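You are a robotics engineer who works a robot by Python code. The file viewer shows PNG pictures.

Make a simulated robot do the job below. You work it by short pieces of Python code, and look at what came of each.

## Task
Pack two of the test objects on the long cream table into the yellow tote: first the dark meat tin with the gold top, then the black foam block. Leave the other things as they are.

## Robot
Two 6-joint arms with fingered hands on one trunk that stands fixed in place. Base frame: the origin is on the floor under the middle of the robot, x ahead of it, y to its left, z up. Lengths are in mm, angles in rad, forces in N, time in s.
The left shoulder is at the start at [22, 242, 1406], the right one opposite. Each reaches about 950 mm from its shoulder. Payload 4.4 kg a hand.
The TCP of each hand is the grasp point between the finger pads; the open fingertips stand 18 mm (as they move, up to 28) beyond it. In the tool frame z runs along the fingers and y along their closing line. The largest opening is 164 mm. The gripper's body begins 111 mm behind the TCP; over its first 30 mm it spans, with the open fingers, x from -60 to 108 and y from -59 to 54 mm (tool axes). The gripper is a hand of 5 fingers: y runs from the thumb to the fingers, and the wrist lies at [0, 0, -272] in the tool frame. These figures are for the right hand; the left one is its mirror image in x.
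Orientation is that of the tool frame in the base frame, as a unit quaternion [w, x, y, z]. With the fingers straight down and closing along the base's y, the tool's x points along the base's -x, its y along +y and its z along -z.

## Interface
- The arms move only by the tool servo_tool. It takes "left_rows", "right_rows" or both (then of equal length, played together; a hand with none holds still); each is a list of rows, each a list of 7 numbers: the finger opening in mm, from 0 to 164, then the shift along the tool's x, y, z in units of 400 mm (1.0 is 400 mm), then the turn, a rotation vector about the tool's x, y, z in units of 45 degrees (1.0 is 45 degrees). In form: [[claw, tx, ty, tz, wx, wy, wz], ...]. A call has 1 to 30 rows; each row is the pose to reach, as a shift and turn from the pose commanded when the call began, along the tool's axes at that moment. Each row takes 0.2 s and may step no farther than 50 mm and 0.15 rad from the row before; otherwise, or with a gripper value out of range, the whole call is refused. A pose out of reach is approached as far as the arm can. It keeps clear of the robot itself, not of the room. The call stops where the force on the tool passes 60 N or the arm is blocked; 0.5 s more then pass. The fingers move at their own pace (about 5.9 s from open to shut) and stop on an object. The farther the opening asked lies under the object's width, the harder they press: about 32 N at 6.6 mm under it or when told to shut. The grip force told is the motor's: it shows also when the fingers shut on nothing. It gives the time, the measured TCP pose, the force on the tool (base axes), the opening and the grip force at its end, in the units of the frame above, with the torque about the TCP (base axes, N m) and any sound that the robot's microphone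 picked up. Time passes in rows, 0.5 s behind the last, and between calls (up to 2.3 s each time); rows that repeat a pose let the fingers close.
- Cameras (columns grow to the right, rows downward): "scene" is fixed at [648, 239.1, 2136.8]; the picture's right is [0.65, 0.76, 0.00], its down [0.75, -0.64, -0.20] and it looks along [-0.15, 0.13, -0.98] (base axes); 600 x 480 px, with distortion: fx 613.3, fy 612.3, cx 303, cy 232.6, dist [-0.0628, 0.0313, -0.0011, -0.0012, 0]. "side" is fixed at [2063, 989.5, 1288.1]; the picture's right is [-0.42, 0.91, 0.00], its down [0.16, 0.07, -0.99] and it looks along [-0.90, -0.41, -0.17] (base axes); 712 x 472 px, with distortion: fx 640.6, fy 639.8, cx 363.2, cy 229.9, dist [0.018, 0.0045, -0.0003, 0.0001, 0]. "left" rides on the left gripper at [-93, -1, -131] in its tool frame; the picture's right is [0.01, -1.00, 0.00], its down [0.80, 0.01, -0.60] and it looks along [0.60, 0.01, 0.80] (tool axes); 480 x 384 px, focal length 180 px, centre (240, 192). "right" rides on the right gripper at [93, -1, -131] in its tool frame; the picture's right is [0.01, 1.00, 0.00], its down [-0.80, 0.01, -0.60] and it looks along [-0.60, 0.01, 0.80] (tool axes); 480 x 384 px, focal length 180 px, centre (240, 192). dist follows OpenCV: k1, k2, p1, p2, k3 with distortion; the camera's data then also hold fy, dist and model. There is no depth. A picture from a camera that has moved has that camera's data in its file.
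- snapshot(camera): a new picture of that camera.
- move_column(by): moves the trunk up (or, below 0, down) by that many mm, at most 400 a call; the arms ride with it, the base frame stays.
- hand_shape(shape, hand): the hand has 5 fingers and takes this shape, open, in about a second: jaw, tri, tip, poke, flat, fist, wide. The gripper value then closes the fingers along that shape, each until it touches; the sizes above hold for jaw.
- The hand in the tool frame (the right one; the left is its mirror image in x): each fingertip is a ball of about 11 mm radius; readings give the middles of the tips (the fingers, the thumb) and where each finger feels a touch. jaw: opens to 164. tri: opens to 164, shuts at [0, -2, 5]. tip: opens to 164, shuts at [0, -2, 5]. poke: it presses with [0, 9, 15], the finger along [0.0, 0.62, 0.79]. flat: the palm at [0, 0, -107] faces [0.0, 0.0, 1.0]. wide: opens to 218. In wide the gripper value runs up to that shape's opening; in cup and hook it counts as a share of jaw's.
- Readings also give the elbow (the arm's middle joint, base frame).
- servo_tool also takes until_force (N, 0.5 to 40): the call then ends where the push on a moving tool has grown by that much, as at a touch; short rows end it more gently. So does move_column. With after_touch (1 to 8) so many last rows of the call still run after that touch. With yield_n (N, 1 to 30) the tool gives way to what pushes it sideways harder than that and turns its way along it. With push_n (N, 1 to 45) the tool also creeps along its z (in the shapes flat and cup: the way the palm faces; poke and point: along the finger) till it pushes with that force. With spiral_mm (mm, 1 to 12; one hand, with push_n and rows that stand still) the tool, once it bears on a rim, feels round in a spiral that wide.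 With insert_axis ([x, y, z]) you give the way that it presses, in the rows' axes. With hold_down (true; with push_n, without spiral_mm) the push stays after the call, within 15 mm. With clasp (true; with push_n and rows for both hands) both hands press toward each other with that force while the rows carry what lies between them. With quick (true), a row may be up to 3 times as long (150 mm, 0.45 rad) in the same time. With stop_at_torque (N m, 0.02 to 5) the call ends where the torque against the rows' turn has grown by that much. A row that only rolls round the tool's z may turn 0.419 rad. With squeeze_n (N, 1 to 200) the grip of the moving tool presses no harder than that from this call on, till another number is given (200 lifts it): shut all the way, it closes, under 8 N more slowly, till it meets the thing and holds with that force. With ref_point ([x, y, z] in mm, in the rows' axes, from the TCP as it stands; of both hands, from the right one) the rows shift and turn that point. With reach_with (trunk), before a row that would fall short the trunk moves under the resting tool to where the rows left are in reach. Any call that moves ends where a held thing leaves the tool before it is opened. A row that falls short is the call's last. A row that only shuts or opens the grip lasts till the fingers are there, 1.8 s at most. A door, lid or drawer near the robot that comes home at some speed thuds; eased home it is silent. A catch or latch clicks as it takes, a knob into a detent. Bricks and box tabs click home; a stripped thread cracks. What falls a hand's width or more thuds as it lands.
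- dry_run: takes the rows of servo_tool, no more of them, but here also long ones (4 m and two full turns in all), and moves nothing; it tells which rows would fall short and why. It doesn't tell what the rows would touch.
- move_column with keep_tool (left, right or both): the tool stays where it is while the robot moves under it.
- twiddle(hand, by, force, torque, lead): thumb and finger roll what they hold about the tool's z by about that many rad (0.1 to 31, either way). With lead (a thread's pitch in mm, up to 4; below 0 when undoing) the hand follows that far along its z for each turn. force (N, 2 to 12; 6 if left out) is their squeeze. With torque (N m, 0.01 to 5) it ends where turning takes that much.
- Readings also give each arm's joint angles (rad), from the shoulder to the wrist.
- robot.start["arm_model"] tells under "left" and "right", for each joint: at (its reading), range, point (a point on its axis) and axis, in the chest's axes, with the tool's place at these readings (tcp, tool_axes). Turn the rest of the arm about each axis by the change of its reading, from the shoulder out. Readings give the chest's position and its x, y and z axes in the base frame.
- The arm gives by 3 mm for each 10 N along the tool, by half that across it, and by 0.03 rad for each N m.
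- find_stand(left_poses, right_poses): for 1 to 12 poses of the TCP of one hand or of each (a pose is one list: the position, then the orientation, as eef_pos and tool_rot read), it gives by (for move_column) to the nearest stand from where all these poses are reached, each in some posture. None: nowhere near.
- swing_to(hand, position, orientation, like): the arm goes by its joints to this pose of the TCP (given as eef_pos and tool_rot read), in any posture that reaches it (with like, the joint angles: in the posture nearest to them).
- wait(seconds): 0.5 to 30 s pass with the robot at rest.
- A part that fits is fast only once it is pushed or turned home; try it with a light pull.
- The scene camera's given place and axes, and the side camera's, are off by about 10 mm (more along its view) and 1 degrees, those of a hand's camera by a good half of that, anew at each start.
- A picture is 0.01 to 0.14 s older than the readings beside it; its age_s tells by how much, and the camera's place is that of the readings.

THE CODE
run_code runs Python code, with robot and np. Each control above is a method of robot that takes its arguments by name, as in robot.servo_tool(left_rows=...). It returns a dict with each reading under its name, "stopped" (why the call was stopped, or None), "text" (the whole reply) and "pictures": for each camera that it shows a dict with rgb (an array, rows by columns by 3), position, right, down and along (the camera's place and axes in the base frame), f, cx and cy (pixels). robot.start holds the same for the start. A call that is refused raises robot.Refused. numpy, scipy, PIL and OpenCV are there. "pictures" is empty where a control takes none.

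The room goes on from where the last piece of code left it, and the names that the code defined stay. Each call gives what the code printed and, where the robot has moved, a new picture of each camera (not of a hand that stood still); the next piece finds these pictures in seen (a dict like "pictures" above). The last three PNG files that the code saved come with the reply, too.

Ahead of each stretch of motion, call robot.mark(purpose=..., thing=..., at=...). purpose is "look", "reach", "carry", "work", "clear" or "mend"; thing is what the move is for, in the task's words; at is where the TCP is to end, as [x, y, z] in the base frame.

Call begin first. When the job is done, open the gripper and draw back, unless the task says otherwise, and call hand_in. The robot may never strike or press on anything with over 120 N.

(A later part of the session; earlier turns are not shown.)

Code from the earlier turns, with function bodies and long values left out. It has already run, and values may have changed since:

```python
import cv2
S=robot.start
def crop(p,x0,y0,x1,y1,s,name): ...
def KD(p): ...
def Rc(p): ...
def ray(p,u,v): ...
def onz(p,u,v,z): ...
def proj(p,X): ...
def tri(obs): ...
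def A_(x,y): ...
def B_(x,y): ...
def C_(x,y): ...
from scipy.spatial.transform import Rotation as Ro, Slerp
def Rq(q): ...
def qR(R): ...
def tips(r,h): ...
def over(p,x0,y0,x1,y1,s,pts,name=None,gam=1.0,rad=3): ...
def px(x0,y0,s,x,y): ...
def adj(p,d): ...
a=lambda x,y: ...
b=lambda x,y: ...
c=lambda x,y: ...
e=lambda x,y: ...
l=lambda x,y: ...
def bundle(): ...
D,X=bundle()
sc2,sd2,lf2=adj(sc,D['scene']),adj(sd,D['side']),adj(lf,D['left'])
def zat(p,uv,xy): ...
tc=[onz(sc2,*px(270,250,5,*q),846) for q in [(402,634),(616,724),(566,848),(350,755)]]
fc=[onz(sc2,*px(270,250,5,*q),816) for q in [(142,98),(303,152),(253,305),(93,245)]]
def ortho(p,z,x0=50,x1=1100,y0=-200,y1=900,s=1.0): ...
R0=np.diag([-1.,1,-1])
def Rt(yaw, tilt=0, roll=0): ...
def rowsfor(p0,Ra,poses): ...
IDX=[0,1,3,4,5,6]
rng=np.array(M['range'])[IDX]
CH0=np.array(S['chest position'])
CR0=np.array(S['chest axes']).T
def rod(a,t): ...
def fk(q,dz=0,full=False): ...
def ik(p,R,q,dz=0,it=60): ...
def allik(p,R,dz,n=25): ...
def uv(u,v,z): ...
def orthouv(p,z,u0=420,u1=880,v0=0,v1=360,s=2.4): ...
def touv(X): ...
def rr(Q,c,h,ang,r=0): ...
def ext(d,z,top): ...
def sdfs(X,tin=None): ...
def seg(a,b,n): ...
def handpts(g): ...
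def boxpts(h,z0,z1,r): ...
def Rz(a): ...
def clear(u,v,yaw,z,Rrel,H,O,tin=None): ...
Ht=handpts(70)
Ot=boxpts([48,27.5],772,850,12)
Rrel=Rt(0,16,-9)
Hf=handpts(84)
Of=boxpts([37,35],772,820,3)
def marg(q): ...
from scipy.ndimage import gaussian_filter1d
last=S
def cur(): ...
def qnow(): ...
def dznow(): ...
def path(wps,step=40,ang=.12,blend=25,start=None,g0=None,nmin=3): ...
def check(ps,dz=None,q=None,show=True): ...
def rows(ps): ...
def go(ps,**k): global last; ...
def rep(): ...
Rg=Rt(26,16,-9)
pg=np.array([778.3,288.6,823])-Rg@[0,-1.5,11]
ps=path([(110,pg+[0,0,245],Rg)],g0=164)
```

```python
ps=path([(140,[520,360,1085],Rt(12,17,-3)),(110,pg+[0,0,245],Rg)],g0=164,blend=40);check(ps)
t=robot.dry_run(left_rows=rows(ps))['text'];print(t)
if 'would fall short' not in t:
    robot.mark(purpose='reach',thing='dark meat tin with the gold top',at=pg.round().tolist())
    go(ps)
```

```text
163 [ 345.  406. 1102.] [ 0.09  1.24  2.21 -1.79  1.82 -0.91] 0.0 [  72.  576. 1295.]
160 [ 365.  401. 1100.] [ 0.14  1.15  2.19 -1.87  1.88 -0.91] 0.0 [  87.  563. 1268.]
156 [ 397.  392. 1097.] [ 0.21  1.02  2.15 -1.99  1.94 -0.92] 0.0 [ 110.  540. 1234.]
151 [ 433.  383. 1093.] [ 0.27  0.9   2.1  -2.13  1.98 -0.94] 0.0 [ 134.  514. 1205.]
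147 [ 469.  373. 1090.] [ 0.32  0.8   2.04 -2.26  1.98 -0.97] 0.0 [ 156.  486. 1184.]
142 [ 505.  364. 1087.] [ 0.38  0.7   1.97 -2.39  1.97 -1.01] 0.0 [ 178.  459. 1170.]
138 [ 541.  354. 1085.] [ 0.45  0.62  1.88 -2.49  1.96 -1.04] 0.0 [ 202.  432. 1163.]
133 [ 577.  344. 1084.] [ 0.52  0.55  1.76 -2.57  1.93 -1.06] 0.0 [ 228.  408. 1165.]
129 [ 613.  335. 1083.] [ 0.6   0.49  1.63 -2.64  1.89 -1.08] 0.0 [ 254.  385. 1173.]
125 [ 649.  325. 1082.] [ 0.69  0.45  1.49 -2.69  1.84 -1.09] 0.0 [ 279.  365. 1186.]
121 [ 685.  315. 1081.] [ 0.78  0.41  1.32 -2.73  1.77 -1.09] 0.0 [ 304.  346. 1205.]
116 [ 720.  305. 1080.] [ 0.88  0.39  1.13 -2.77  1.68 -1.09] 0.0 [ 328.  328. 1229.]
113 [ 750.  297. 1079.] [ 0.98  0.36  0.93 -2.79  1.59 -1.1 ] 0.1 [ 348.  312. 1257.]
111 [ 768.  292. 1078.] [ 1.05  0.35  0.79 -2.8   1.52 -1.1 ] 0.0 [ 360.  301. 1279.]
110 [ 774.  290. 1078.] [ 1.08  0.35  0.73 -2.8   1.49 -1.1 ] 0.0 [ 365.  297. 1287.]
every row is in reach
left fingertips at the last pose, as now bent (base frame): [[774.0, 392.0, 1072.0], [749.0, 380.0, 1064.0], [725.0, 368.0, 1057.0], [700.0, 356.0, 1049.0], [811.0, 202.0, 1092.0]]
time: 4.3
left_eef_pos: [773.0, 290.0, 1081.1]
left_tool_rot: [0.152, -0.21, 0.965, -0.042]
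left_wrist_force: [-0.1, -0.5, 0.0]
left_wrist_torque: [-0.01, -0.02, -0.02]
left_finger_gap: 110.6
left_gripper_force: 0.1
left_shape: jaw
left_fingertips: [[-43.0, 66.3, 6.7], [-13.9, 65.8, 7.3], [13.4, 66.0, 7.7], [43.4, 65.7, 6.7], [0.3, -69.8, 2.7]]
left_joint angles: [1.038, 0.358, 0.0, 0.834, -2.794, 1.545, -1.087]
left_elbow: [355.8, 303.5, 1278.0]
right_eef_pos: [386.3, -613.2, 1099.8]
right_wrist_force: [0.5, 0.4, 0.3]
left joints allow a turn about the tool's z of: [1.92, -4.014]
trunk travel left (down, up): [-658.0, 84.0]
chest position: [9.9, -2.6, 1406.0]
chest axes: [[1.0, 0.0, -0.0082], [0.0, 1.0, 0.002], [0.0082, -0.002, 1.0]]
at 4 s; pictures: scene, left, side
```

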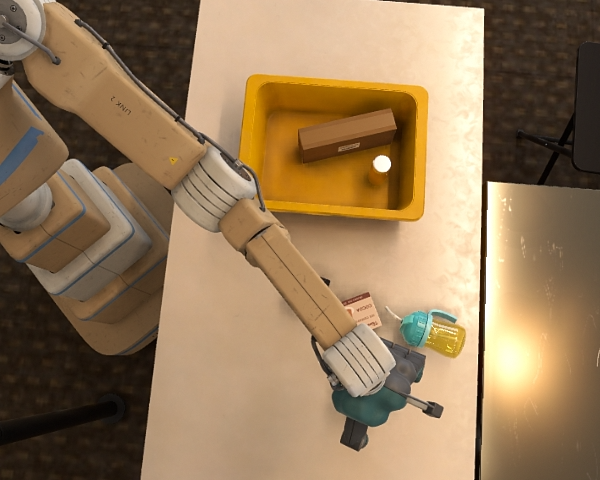

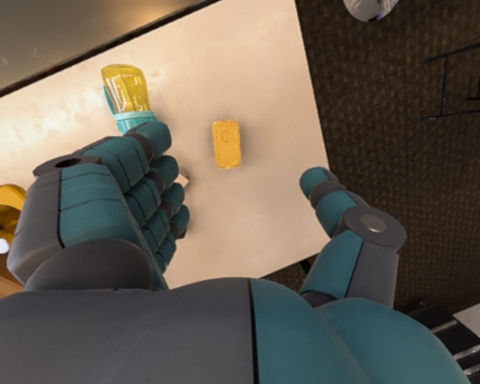

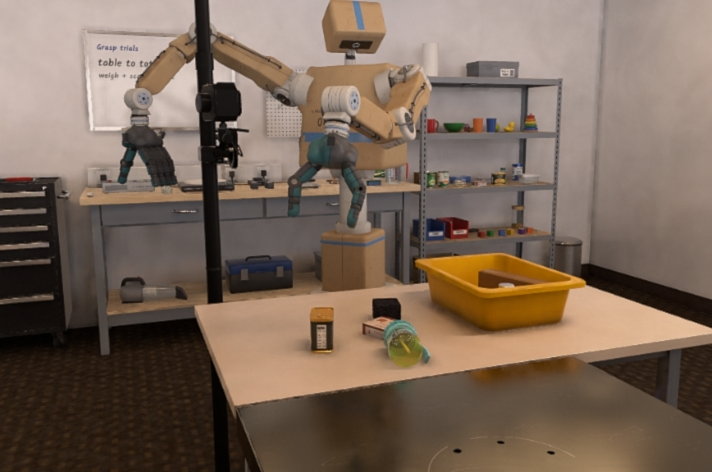

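```python
P1=dict(seen);S1=last
l1=adj(seen['left'],D['left'])
over(l1,180,100,280,190,9,np.array(tc),'a.png')
s1=adj(seen['side'],D['side'])
pc,Rcur=cur()
H=handpts(110)
over(s1,275,120,385,235,9,np.vstack([tips(last,'left'),H[:13,:3]@Rcur.T+pc,H[52:65,:3]@Rcur.T+pc]),'b.png',.7)
orthouv(adj(seen['scene'],D['scene']),869).save('c.png')
print(onz(l1,226.5,143.5,846),onz(seen['left'],226.5,143.5,846))
```

```text
[787.758 290.445 846.   ] [789.768 291.765 846.   ]
at 4 s; pictures: a.png, b.png, c.png
```

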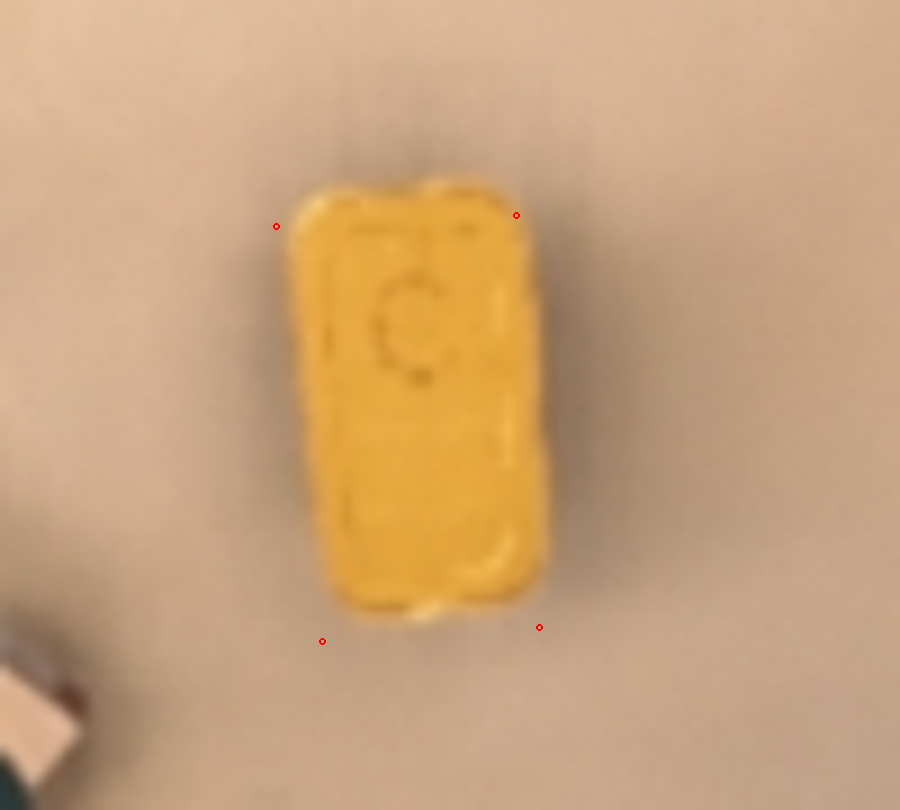

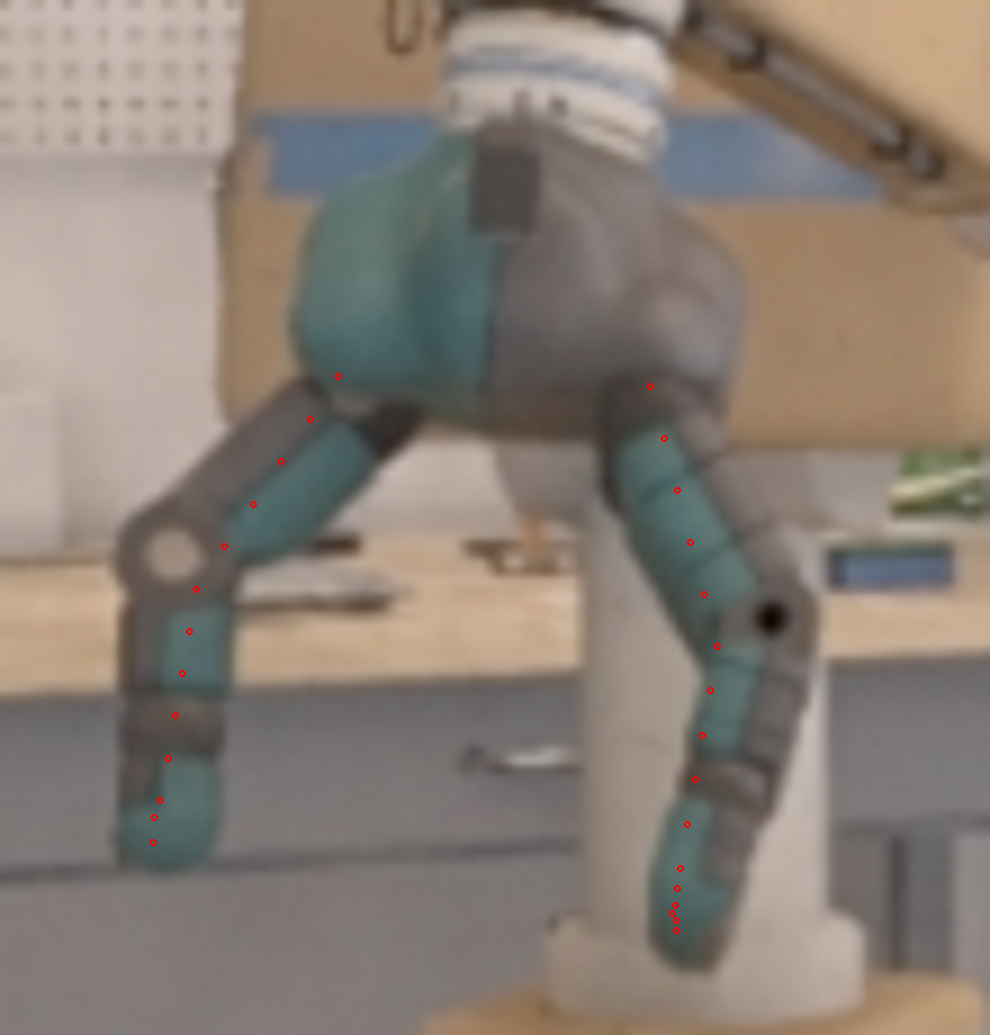

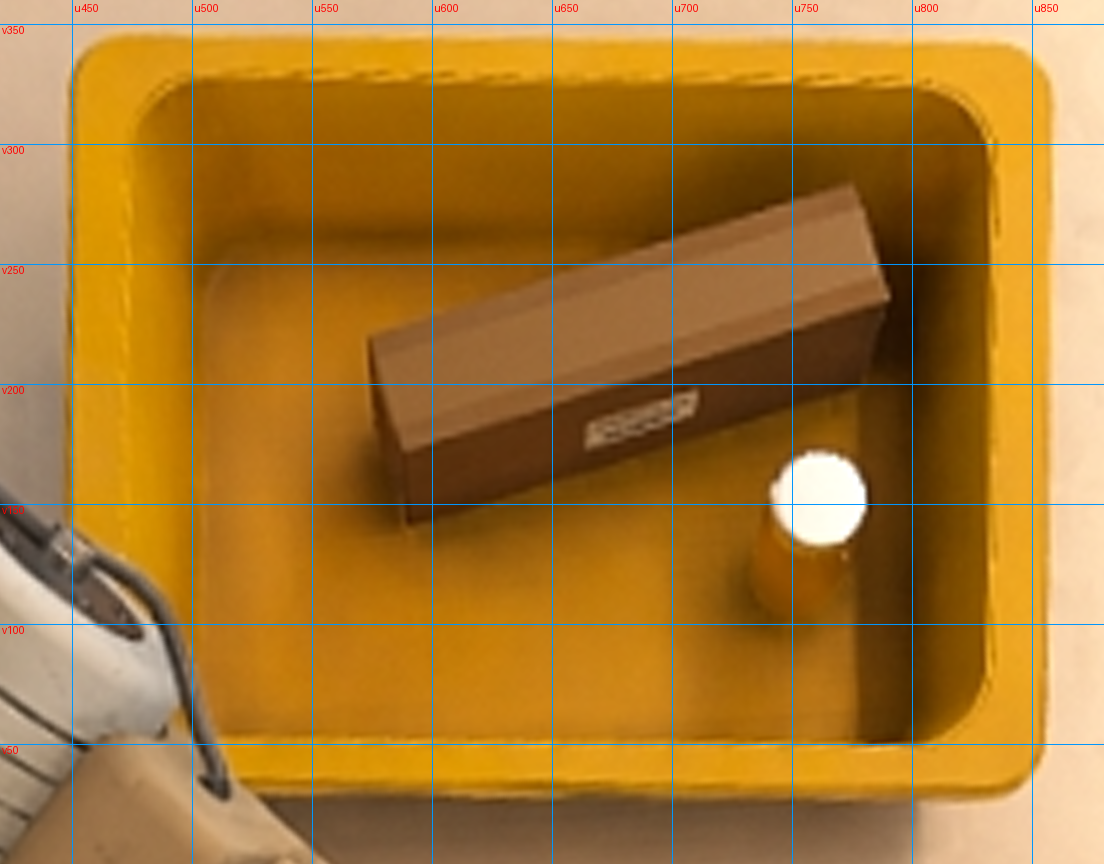

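```python
last=robot.move_column(by=-200);rep()
```

```text
time: 7.3
left_eef_pos: [771.2, 289.6, 880.9]
left_tool_rot: [0.151, -0.211, 0.965, -0.043]
left_wrist_force: [0.5, -0.5, -0.5]
left_wrist_torque: [0.04, -0.06, -0.03]
left_finger_gap: 110.6
left_gripper_force: 0.0
left_shape: jaw
left_fingertips: [[-43.0, 66.3, 6.7], [-13.9, 65.8, 7.3], [13.4, 66.0, 7.7], [43.4, 65.7, 6.7], [0.3, -69.8, 2.7]]
left_joint angles: [1.033, 0.37, 0.0, 0.902, -2.786, 1.578, -1.072]
left_elbow: [364.3, 307.3, 1067.1]
right_eef_pos: [385.6, -613.4, 897.6]
right_wrist_force: [0.6, 0.2, 0.6]
trunk travel left (down, up): [-458.0, 284.0]
chest position: [16.2, -1.7, 1205.0]
chest axes: [[0.9993, 0.0001, -0.0383], [0.0, 1.0, 0.002], [0.0383, -0.002, 0.9993]]
at 7 s; pictures: scene, right, left, side
```

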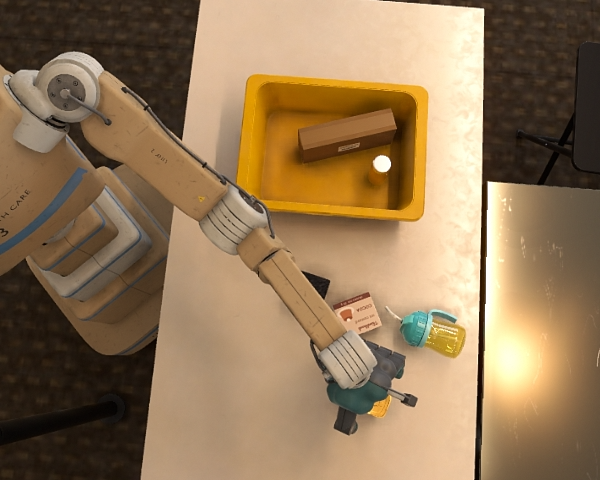

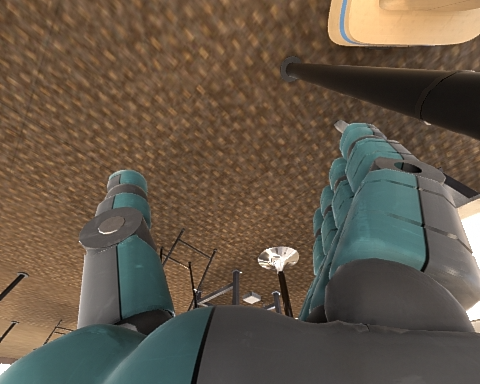

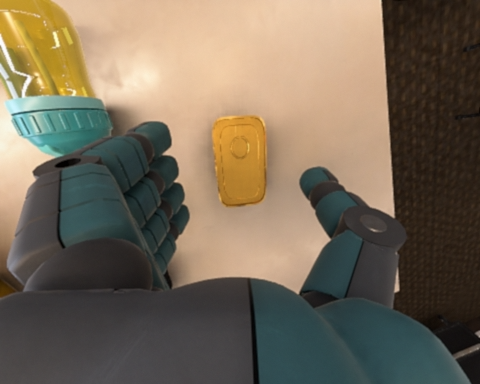

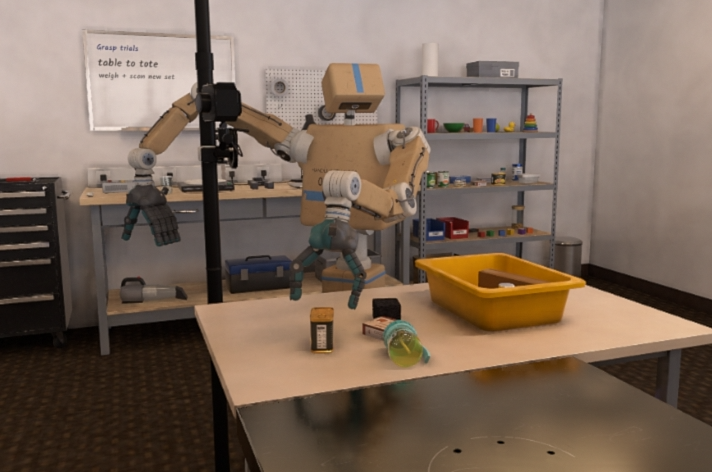

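```python
P2=dict(seen);S2=last
l2=adj(seen['left'],D['left'])
over(l2,120,95,350,235,5,np.vstack([tc,tips(last,'left')]),'a.png')
over(adj(seen['side'],D['side']),275,240,385,360,8,np.vstack([tc,tips(last,'left')]),'b.png',.7)
def goldrect(p,z,box):
    x0,y0,x1,y1=box
    im=cv2.resize(p['rgb'][y0:y1,x0:x1],None,fx=4,fy=4,interpolation=cv2.INTER_CUBIC)
    s=cv2.cvtColor(im,cv2.COLOR_RGB2HSV)[...,1]
    cs,_=cv2.findContours((s>135).astype(np.uint8),cv2.RETR_EXTERNAL,cv2.CHAIN_APPROX_NONE)
    cn=max(cs,key=cv2.contourArea)[:,0]
    W=np.array([onz(p,*px(x0,y0,4,*q),z)[:2] for q in cn],np.float32)
    return np.round(np.hstack(cv2.minAreaRect(W)),1)
for z in (840,846,852):
    print(z,goldrect(l2,z,(195,100,285,220)),goldrect(seen['left'],z,(195,100,285,220)),goldrect(l1,z,(200,105,260,180)),goldrect(sc2,z,(330,368,405,428)))
```

```text
840 [783.  288.6 101.1  58.1  25.9] [785.4 290.3  97.6  56.1  25.8] [784.9 288.1  98.7  58.5  26. ] [778.  287.4 100.3  59.7  26. ]
846 [783.8 289.9  98.   56.3  25.9] [786.3 291.7  94.6  54.3  25.8] [785.3 288.7  97.2  57.6  26. ] [777.4 287.2  99.9  59.4  26. ]
852 [784.6 291.3  94.9  54.5  25.9] [787.1 293.   91.5  52.6  25.8] [785.7 289.4  95.7  56.7  26. ] [776.7 286.9  99.4  59.1  26. ]
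at 7 s; pictures: a.png, b.png
```

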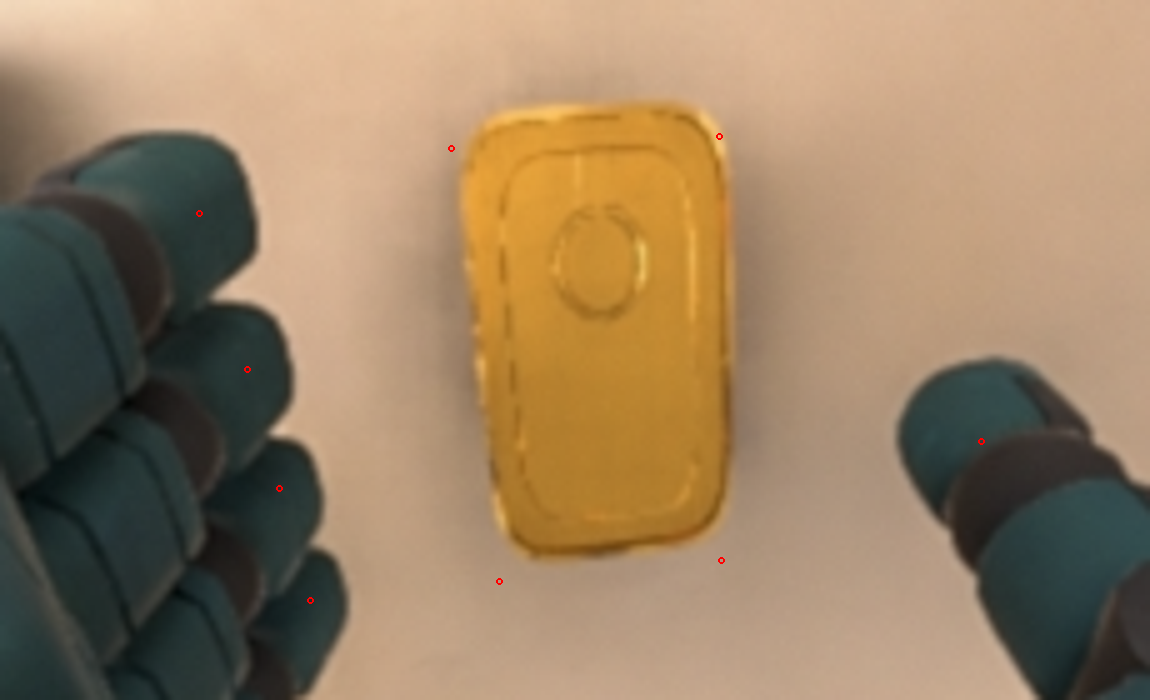

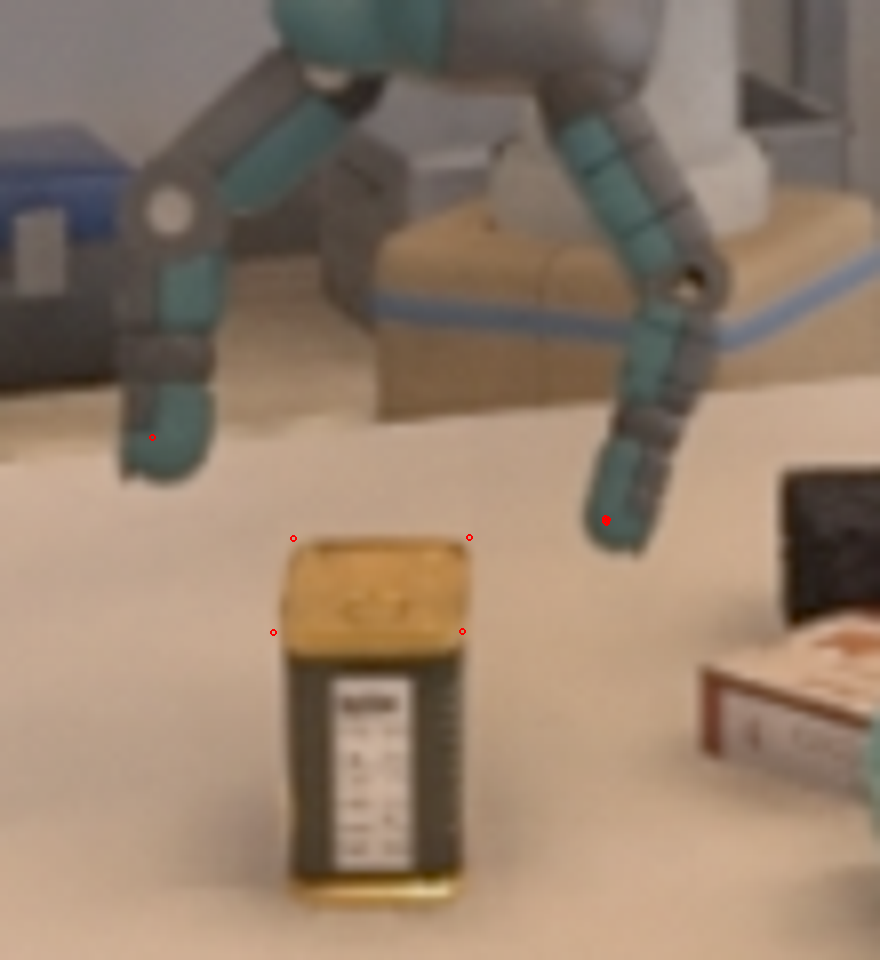

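```python
def syncchest():
    global CH0,CR0
    CH0=np.array(last['chest position']);CR0=np.array(last['chest axes']).T;U,_,V=np.linalg.svd(CR0);CR0=U@V
syncchest()
Rg=Rt(26,16,-8);pg=np.array([783,289.5,823])-Rg@[0,-1.5,5];print(pg)
ps=path([(78,pg,Rg)],step=16,nmin=5)
ps+= [(0,pg,Rg)]*2
check(ps)
t=robot.dry_run(left_rows=rows(ps))['text'];print(t)
if 'would fall short' not in t:
    robot.mark(purpose='reach',thing='dark meat tin with the gold top',at=pg.round().tolist())
    go(ps)
```

```text
[780.869 290.887 827.559]
78 [772. 290. 878.] [ 1.05  0.36  0.85 -2.79  1.55 -1.08] 0.0 [ 367.  303. 1070.]
78 [773. 290. 871.] [ 1.05  0.36  0.83 -2.8   1.53 -1.08] 0.1 [ 367.  302. 1069.]
78 [775. 290. 859.] [ 1.06  0.35  0.79 -2.8   1.5  -1.09] 0.0 [ 367.  299. 1069.]
78 [777. 290. 847.] [ 1.06  0.34  0.74 -2.81  1.46 -1.1 ] 0.0 [ 368.  296. 1070.]
78 [779. 291. 836.] [ 1.06  0.34  0.7  -2.82  1.42 -1.11] 0.0 [ 369.  293. 1071.]
78 [780. 291. 830.] [ 1.07  0.33  0.68 -2.82  1.4  -1.11] 0.1 [ 370.  292. 1072.]
78 [781. 291. 828.] [ 1.07  0.33  0.67 -2.82  1.39 -1.11] 0.0 [ 370.  291. 1072.]
0 [781. 291. 828.] [ 1.07  0.33  0.67 -2.82  1.39 -1.11] 0.0 [ 370.  291. 1072.]
0 [781. 291. 828.] [ 1.07  0.33  0.67 -2.82  1.39 -1.11] 0.0 [ 370.  291. 1072.]
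every row is in reach
left fingertips at the last pose, as now bent (base frame): [[795.0, 369.0, 823.0], [770.0, 357.0, 815.0], [746.0, 345.0, 807.0], [721.0, 333.0, 799.0], [811.0, 228.0, 834.0]]
time: 12.5
left_eef_pos: [781.8, 292.1, 824.6]
left_tool_rot: [0.152, -0.214, 0.964, -0.037]
left_wrist_force: [-0.4, 0.1, 0.0]
left_mean force: [-0.45, 0.38, -0.1]
left_wrist_torque: [0.06, 0.03, 0.0]
left_finger_gap: 49.6
left_gripper_force: 31.4
left_shape: jaw
left_fingertips: [[-43.4, 31.2, 7.2], [-13.9, 31.2, 7.6], [13.6, 30.6, 7.1], [43.0, 30.7, 6.2], [-0.2, -43.7, 2.6]]
left_touch: [[-40.5, 21.3, 7.3], [-13.5, 22.9, 8.2], [14.6, 22.4, 7.9], [42.4, 20.3, 7.9], [0.0, -32.9, 0.3]]
left_joint angles: [1.04, 0.337, 0.0, 0.731, -2.819, 1.419, -1.101]
left_elbow: [361.7, 297.1, 1062.8]
right_eef_pos: [385.8, -613.6, 897.1]
right_wrist_force: [0.0, 0.3, 0.1]
left joints allow a turn about the tool's z of: [1.745, -4.014]
trunk travel left (down, up): [-458.0, 284.0]
chest position: [17.5, -2.2, 1204.9]
chest axes: [[0.9992, 0.0001, -0.0389], [0.0, 1.0, 0.0021], [0.0389, -0.0021, 0.9992]]
at 12 s; pictures: scene, left, side
```

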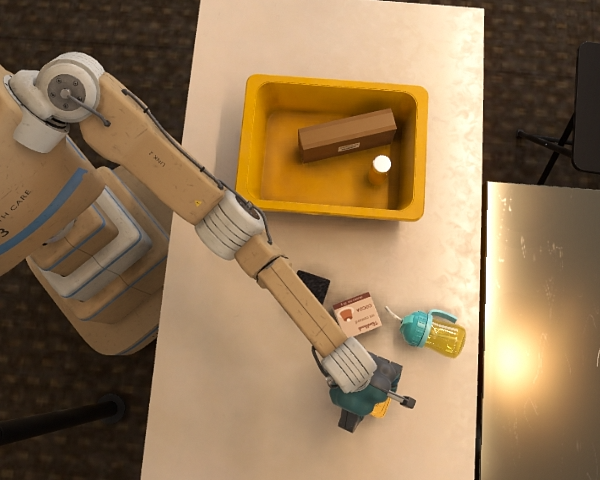

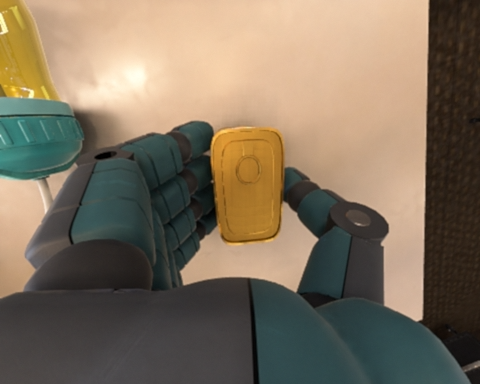

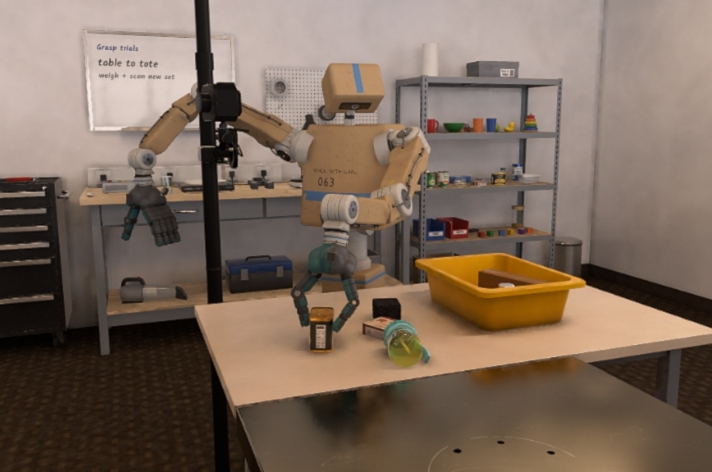

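```python
P3=dict(seen);S3=last
def handpts(g,off=0):
    o=[]
    for x,sg in [(-43,1),(-14,1),(14,1),(43,1),(0,-1)]:
        tip=np.array([g/2+(11 if sg>0 else 14.5)+sg*off,(7 if sg>0 else 3)]);m=np.array([35.,-111]) if sg>0 else np.array([37.,-114])
        ch=tip-m;d=np.linalg.norm(ch);an=np.arctan2(ch[0],ch[1])+np.arccos(min(1,(63**2+d*d-70.7**2)/(2*63*d)))
        pip=m+63*np.array([np.sin(an),np.cos(an)])
        for y,z,r in np.vstack([seg([*tip,11.5],[*pip,13.5],7),seg([*pip,13.5],[*m,15],6)]):o.append([x,sg*y,z,r])
    for x in np.linspace(-45,45,4):
        for y in (-40,0,38):o.append([x,y,-130,20])
    o.append([-97,0,-135,16])
    return np.array(o)
pc,Rcur=cur();H=handpts(49.6,-4.5)
over(adj(seen['side'],D['side']),275,240,385,360,8,np.vstack([H[:13,:3]@Rcur.T+pc,H[52:65,:3]@Rcur.T+pc]),'b.png',.7)
l3=adj(seen['left'],D['left'])
def goldrect(p,z,box):
    x0,y0,x1,y1=box
    im=cv2.resize(p['rgb'][y0:y1,x0:x1],None,fx=4,fy=4,interpolation=cv2.INTER_CUBIC)
    h=cv2.cvtColor(im,cv2.COLOR_RGB2HSV)
    cs,_=cv2.findContours(((h[...,1]>135)&(h[...,0]<35)&(h[...,2]>60)).astype(np.uint8),cv2.RETR_EXTERNAL,cv2.CHAIN_APPROX_NONE)
    cn=max(cs,key=cv2.contourArea)[:,0]
    W=np.array([onz(p,*px(x0,y0,4,*q),z)[:2] for q in cn],np.float32)
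    return np.round(np.hstack(cv2.minAreaRect(W)),1)
gr=goldrect(l3,846,(195,110,300,260));print(gr)
Rrel=Rz(-gr[4])@Rcur;prel=Rz(-gr[4])@(pc-[gr[0],gr[1],0]);print(prel)
Ht=np.vstack([handpts(50,-4.5),handpts(66,0)]);Ht[:,:3]+=Rrel.T@[prel[0],prel[1],0]
Ot=boxpts([48.5,27.5],772,850,13)
for yaw in list(range(-55,-20,10))+list(range(55,150,10)):
    best=max(((min(clear(u,v,yaw,830,Rrel,Ht,Ot).values()),u,v) for u in range(630,720,3) for v in range(100,145,2)))
    print(yaw,best,clear(best[1],best[2],yaw,830,Rrel,Ht,Ot))
Hf=handpts(80)
for yaw in list(range(-65,-20,10))+list(range(5,150,10)):
    best=max(((min(clear(u,v,yaw,812,R0,Hf,Of,[700,122,125]).values()),u,v) for u in range(525,630,4) for v in range(100,260,4)))
    print('foam',yaw,best,clear(best[1],best[2],yaw,812,R0,Hf,Of,[700,122,125]))
```

```text
[783.  288.5 100.5  58.2  26.1]
[  0.506   3.761 824.6  ]
-55 (4.7, 636, 126) {'wall': 6.5, 'box': 5.5, 'pill': 4.7}
-45 (9.2, 636, 122) {'wall': 9.8, 'box': 9.2, 'pill': 10.1}
-35 (5.2, 645, 120) {'wall': 5.8, 'box': 5.2, 'pill': 7.4}
-25 (-1.0, 654, 116) {'wall': 1.0, 'box': -1.0, 'pill': -0.2}
55 (-10.1, 699, 108) {'wall': -10.1, 'box': -8.4, 'pill': -7.8}
65 (-5.3, 705, 114) {'wall': -5.3, 'box': -4.3, 'pill': -4.1}
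75 (-2.4, 705, 116) {'wall': -1.8, 'box': -2.3, 'pill': -2.4}
85 (-1.9, 705, 114) {'wall': -0.4, 'box': -1.9, 'pill': -1.8}
95 (-1.2, 702, 112) {'wall': -1.2, 'box': -0.4, 'pill': -0.2}
105 (-0.7, 699, 114) {'wall': -0.7, 'box': 0.0, 'pill': 1.5}
115 (1.1, 699, 118) {'wall': 3.0, 'box': 1.1, 'pill': 3.5}
125 (5.8, 699, 120) {'wall': 5.8, 'box': 6.2, 'pill': 8.6}
135 (4.2, 690, 126) {'wall': 4.2, 'box': 4.3, 'pill': 5.8}
145 (-0.5, 681, 134) {'wall': 1.0, 'box': 0.0, 'pill': -0.5}
foam -65 (3.8, 573, 132) {'wall': 3.8, 'box': 4.0, 'pill': 71.7, 'tin': 12.2}
foam -55 (6.5, 577, 128) {'wall': 6.5, 'box': 7.0, 'pill': 71.9, 'tin': 13.9}
foam -45 (6.7, 581, 120) {'wall': 6.7, 'box': 8.7, 'pill': 74.7, 'tin': 7.6}
foam -35 (4.1, 577, 112) {'wall': 6.3, 'box': 4.8, 'pill': 82.2, 'tin': 4.1}
foam -25 (-3.2, 577, 108) {'wall': -1.6, 'box': -3.2, 'pill': 81.9, 'tin': -0.2}
foam 5 (-4.8, 537, 224) {'wall': -3.3, 'box': -4.8, 'pill': 133.6, 'tin': 92.1}
foam 15 (-2.1, 537, 220) {'wall': -2.1, 'box': -1.7, 'pill': 126.3, 'tin': 94.9}
foam 25 (-2.0, 537, 216) {'wall': 0.4, 'box': -2.0, 'pill': 122.1, 'tin': 92.8}
foam 35 (0.3, 533, 224) {'wall': 0.3, 'box': 2.8, 'pill': 128.3, 'tin': 99.0}
foam 45 (-2.7, 541, 220) {'wall': 1.0, 'box': -2.7, 'pill': 125.9, 'tin': 100.0}
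foam 55 (-3.2, 545, 184) {'wall': -3.2, 'box': -3.0, 'pill': 116.9, 'tin': 90.0}
foam 65 (-3.0, 553, 168) {'wall': -1.9, 'box': -3.0, 'pill': 114.2, 'tin': 76.8}
foam 75 (-3.5, 561, 124) {'wall': -3.5, 'box': -3.0, 'pill': 106.8, 'tin': 60.1}
foam 85 (0.1, 569, 124) {'wall': 1.0, 'box': 0.1, 'pill': 110.7, 'tin': 42.5}
foam 95 (5.0, 577, 120) {'wall': 5.4, 'box': 5.0, 'pill': 106.8, 'tin': 25.5}
foam 105 (7.9, 585, 120) {'wall': 7.9, 'box': 7.9, 'pill': 96.6, 'tin': 9.3}
foam 115 (8.7, 581, 124) {'wall': 9.7, 'box': 8.7, 'pill': 87.5, 'tin': 9.3}
foam 125 (9.7, 577, 124) {'wall': 9.7, 'box': 10.5, 'pill': 83.0, 'tin': 11.7}
foam 135 (9.8, 573, 124) {'wall': 10.7, 'box': 9.8, 'pill': 81.9, 'tin': 16.2}
foam 145 (5.0, 589, 128) {'wall': 6.5, 'box': 5.0, 'pill': 64.4, 'tin': 5.5}
at 12 s; pictures: b.png
```

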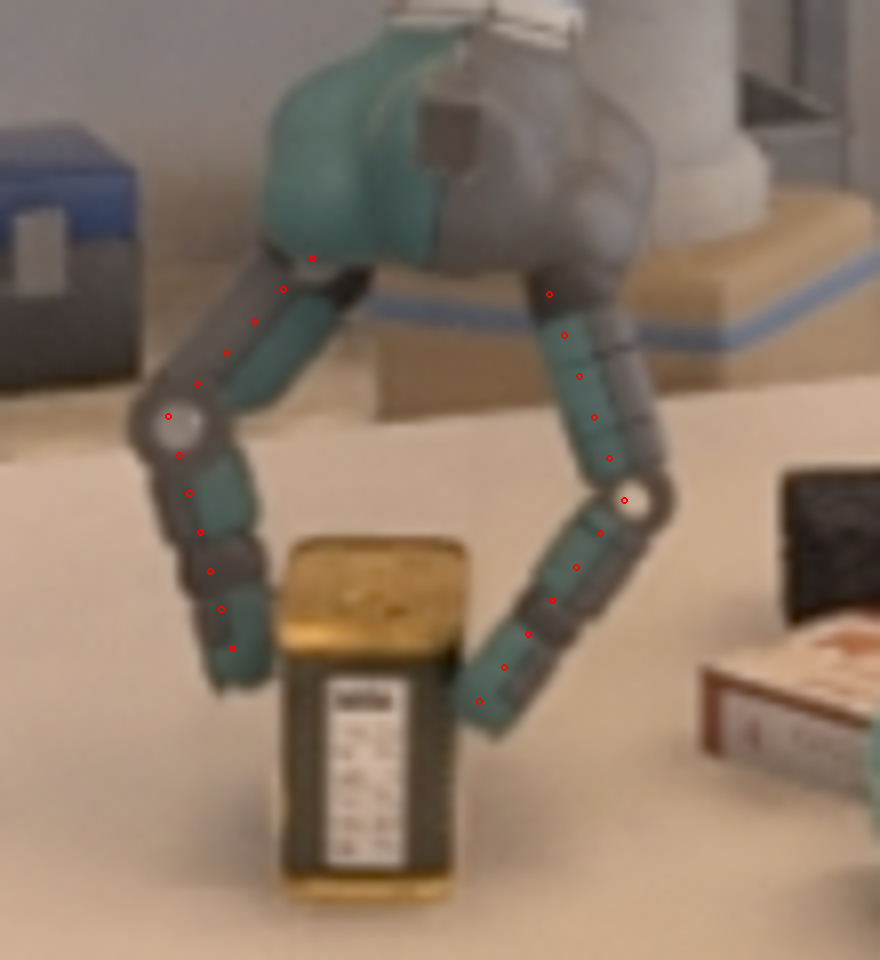

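```python
def tinpose(u,v,yaw,z): return uv(u,v,z)+Rz(yaw)@[prel[0],prel[1],0],Rz(yaw)@Rrel
pp,Rp=tinpose(697,122,128,829)
robot.mark(purpose='carry',thing='dark meat tin with the gold top',at=pp.round().tolist())
last=robot.move_column(by=155);rep();syncchest()
pc,Rcur=cur()
ps=path([(0,[610,420,975],Rz(48)@Rrel),(0,[480,530,972],Rz(85)@Rrel),(0,*tinpose(697,122,128,960))],blend=40);q=check(ps)
check([(0,pp,Rp)],q=q)
print(robot.dry_run(left_rows=rows(ps+[(0,pp,Rp)]))['text'])
```

```text
time: 15.0
left_eef_pos: [782.6, 290.5, 980.9]
left_tool_rot: [0.152, -0.213, 0.964, -0.038]
left_wrist_force: [0.4, -0.4, -3.2]
left_wrist_torque: [0.05, 0.01, 0.02]
left_finger_gap: 49.6
left_gripper_force: 32.2
left_shape: jaw
left_fingertips: [[-43.4, 31.2, 7.2], [-13.9, 31.2, 7.6], [13.6, 30.6, 7.1], [43.0, 30.7, 6.2], [-0.5, -44.6, 3.0]]
left_touch: [[-39.9, 21.3, 6.7], [-14.9, 23.3, 8.4], [13.8, 22.6, 8.2], [42.0, 20.5, 8.6], [-0.6, -33.1, 1.2]]
left_joint angles: [1.056, 0.326, 0.0, 0.649, -2.822, 1.379, -1.115]
left_elbow: [360.5, 292.2, 1229.8]
right_eef_pos: [385.1, -613.7, 1052.2]
right_wrist_force: [-0.2, 0.5, 0.6]
trunk travel left (down, up): [-613.0, 129.0]
chest position: [12.1, -1.7, 1360.4]
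chest axes: [[0.9999, 0.0, -0.0111], [0.0, 1.0, 0.002], [0.0111, -0.002, 0.9999]]
0 [775. 296. 981.] [ 1.03  0.33  0.68 -2.82  1.39 -1.1 ] 0.1 [ 363.  294. 1225.]
0 [757. 310. 980.] [ 0.95  0.35  0.84 -2.83  1.46 -1.05] 0.1 [ 347.  308. 1200.]
0 [729. 331. 979.] [ 0.84  0.38  1.03 -2.82  1.55 -0.97] 0.1 [ 324.  329. 1171.]
0 [697. 355. 978.] [ 0.74  0.42  1.2  -2.8   1.62 -0.89] 0.0 [ 298.  351. 1149.]
0 [666. 378. 977.] [ 0.65  0.47  1.34 -2.77  1.67 -0.81] 0.0 [ 273.  373. 1133.]
0 [635. 402. 976.] [ 0.56  0.52  1.45 -2.73  1.71 -0.72] 0.0 [ 247.  395. 1123.]
0 [606. 424. 975.] [ 0.49  0.57  1.54 -2.7   1.74 -0.62] 0.0 [ 223.  416. 1118.]
0 [580. 445. 974.] [ 0.43  0.62  1.61 -2.68  1.75 -0.5 ] 0.0 [ 202.  435. 1117.]
0 [556. 466. 974.] [ 0.38  0.67  1.66 -2.65  1.77 -0.37] 0.0 [ 183.  452. 1119.]
0 [532. 486. 973.] [ 0.33  0.73  1.71 -2.62  1.78 -0.24] 0.0 [ 164.  469. 1124.]
0 [509. 505. 973.] [ 0.28  0.79  1.74 -2.59  1.78 -0.11] 0.0 [ 145.  485. 1131.]
0 [488. 522. 972.] [ 0.23  0.83  1.77 -2.56  1.79  0.01] 0.0 [ 130.  499. 1139.]
0 [472. 535. 970.] [ 0.21  0.87  1.78 -2.54  1.8   0.13] 0.0 [ 120.  507. 1145.]
0 [458. 543. 969.] [ 0.19  0.88  1.78 -2.54  1.82  0.25] 0.0 [ 115.  511. 1148.]
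0 [446. 551. 967.] [ 0.18  0.9   1.78 -2.53  1.84  0.36] 0.0 [ 111.  514. 1150.]
0 [434. 559. 965.] [ 0.17  0.91  1.77 -2.52  1.86  0.47] 0.0 [ 107.  518. 1154.]
0 [422. 566. 963.] [ 0.16  0.93  1.76 -2.5   1.88  0.58] 0.0 [ 103.  522. 1157.]
0 [411. 572. 961.] [ 0.15  0.94  1.75 -2.48  1.89  0.67] 0.0 [ 100.  525. 1161.]
0 [405. 576. 960.] [ 0.14  0.95  1.74 -2.47  1.89  0.73] 0.2 [  98.  527. 1163.]
0 [403. 577. 960.] [ 0.14  0.95  1.74 -2.47  1.89  0.74] 0.0 [  97.  528. 1164.]
0 [403. 577. 829.] [ 0.11  0.71  1.5  -2.75  1.66  0.61] 0.0 [  92.  470. 1098.]
every row is in reach
left fingertips at the last pose, as now bent (base frame): [[352.0, 595.0, 831.0], [369.0, 573.0, 823.0], [386.0, 552.0, 815.0], [403.0, 530.0, 807.0], [438.0, 604.0, 834.0]]
at 15 s; pictures: scene, right, left, side
```

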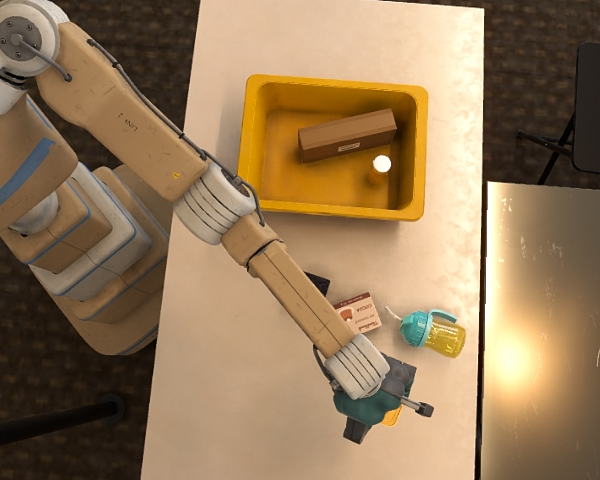

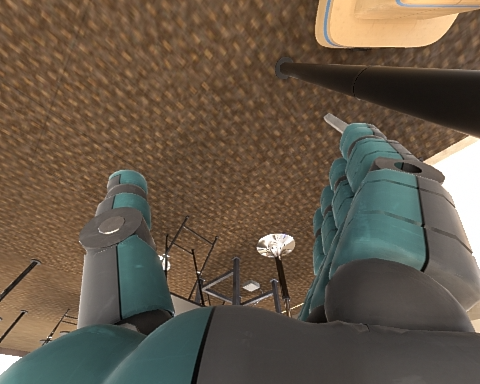

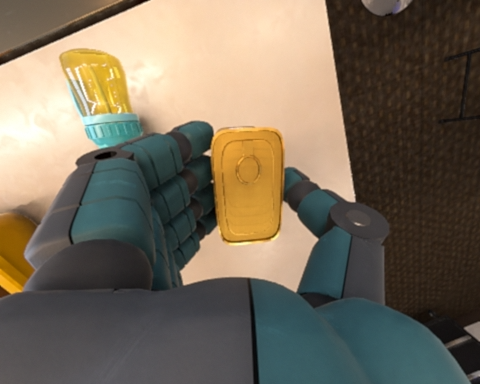

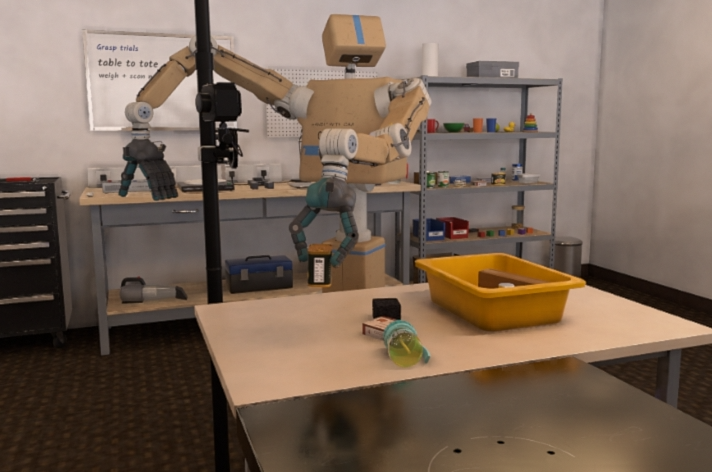

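```python
P4=dict(seen);S4=last
go(ps)
```

```text
time: 20.0
left_eef_pos: [403.2, 577.3, 960.9]
left_tool_rot: [-0.122, 0.883, -0.443, -0.094]
left_wrist_force: [0.5, 0.7, -3.9]
left_wrist_torque: [-0.03, 0.04, 0.0]
left_finger_gap: 50.2
left_gripper_force: 32.1
left_shape: jaw
left_fingertips: [[-42.9, 30.0, 5.9], [-14.1, 30.8, 6.5], [14.3, 31.3, 6.1], [42.7, 30.8, 6.8], [0.0, -43.2, 2.8]]
left_touch: [[-40.5, 19.6, 7.7], [-14.4, 21.9, 6.5], [14.9, 21.5, 6.8], [42.1, 20.8, 7.7], [0.2, -33.9, 1.7]]
left_joint angles: [0.136, 0.963, 0.0, 1.747, -2.456, 1.895, 0.747]
left_elbow: [88.9, 529.2, 1165.1]
right_eef_pos: [384.3, -613.0, 1055.7]
right_wrist_force: [0.3, -0.1, -0.1]
left joints allow a turn about the tool's z of: [3.665, -2.269]
trunk travel left (down, up): [-613.0, 129.0]
chest position: [6.4, -0.4, 1360.5]
chest axes: [[1.0, 0.0, -0.0081], [0.0, 1.0, -0.0001], [0.0081, 0.0001, 1.0]]
at 20 s; pictures: scene, left, side
```

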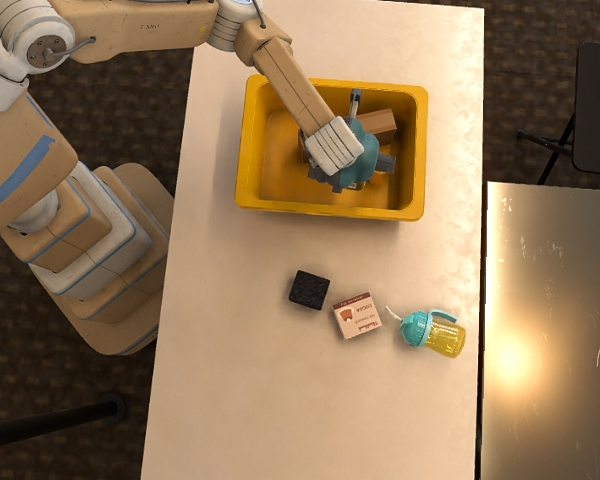

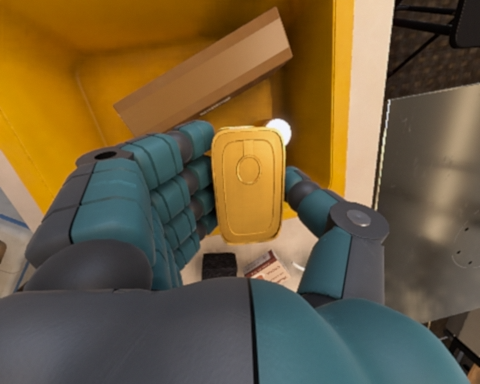

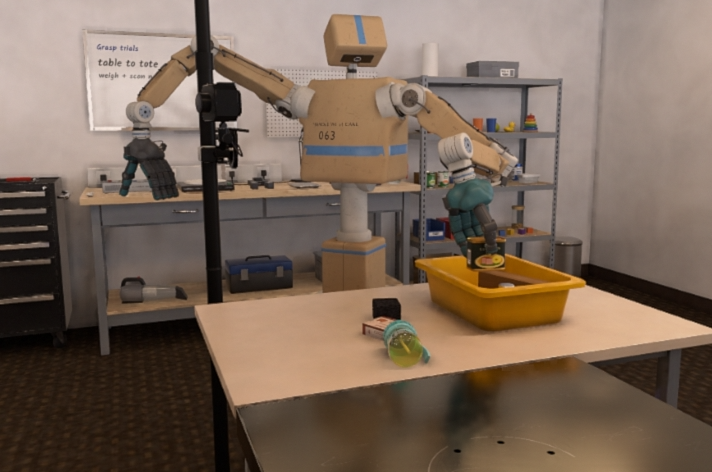

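```python
P5=dict(seen);S5=last;syncchest()
l5=adj(seen['left'],D['left']);s5=adj(seen['side'],D['side']);c5=adj(seen['scene'],D['scene'])
feat=[uv(588,172,868),uv(573,218,868),uv(790,236,868),uv(775,284,868),uv(761,151,872)]+[uv(u,47,885) for u in range(510,810,30)]+[uv(830,v,885) for v in range(80,300,30)]+[uv(473,v,885) for v in range(80,300,30)]+list(fc)
pc,Rcur=cur()
def tinc(pc,Rcur):
    Z=Rcur@Rrel.T
    return np.array([pc+Z@(np.array([x,y,z])-prel) for x in(-48.5,48.5) for y in (-27.5,27.5) for z in (765,846)])
over(l5,0,0,420,300,3,np.vstack([feat,tinc(pc,Rcur)]),'a.png')
over(s5,410,170,600,340,6,np.vstack([feat,tinc(pc,Rcur),tips(last,'left')]),'b.png',.7)
over(c5,290,80,440,230,7,np.vstack([feat,tinc(pc,Rcur),tips(last,'left'),handpts(50,-4.5)[[6,19,32,45,58],:3]@Rcur.T+pc]),'c.png',.7)
```

```text
at 20 s; pictures: a.png, b.png, c.png
```

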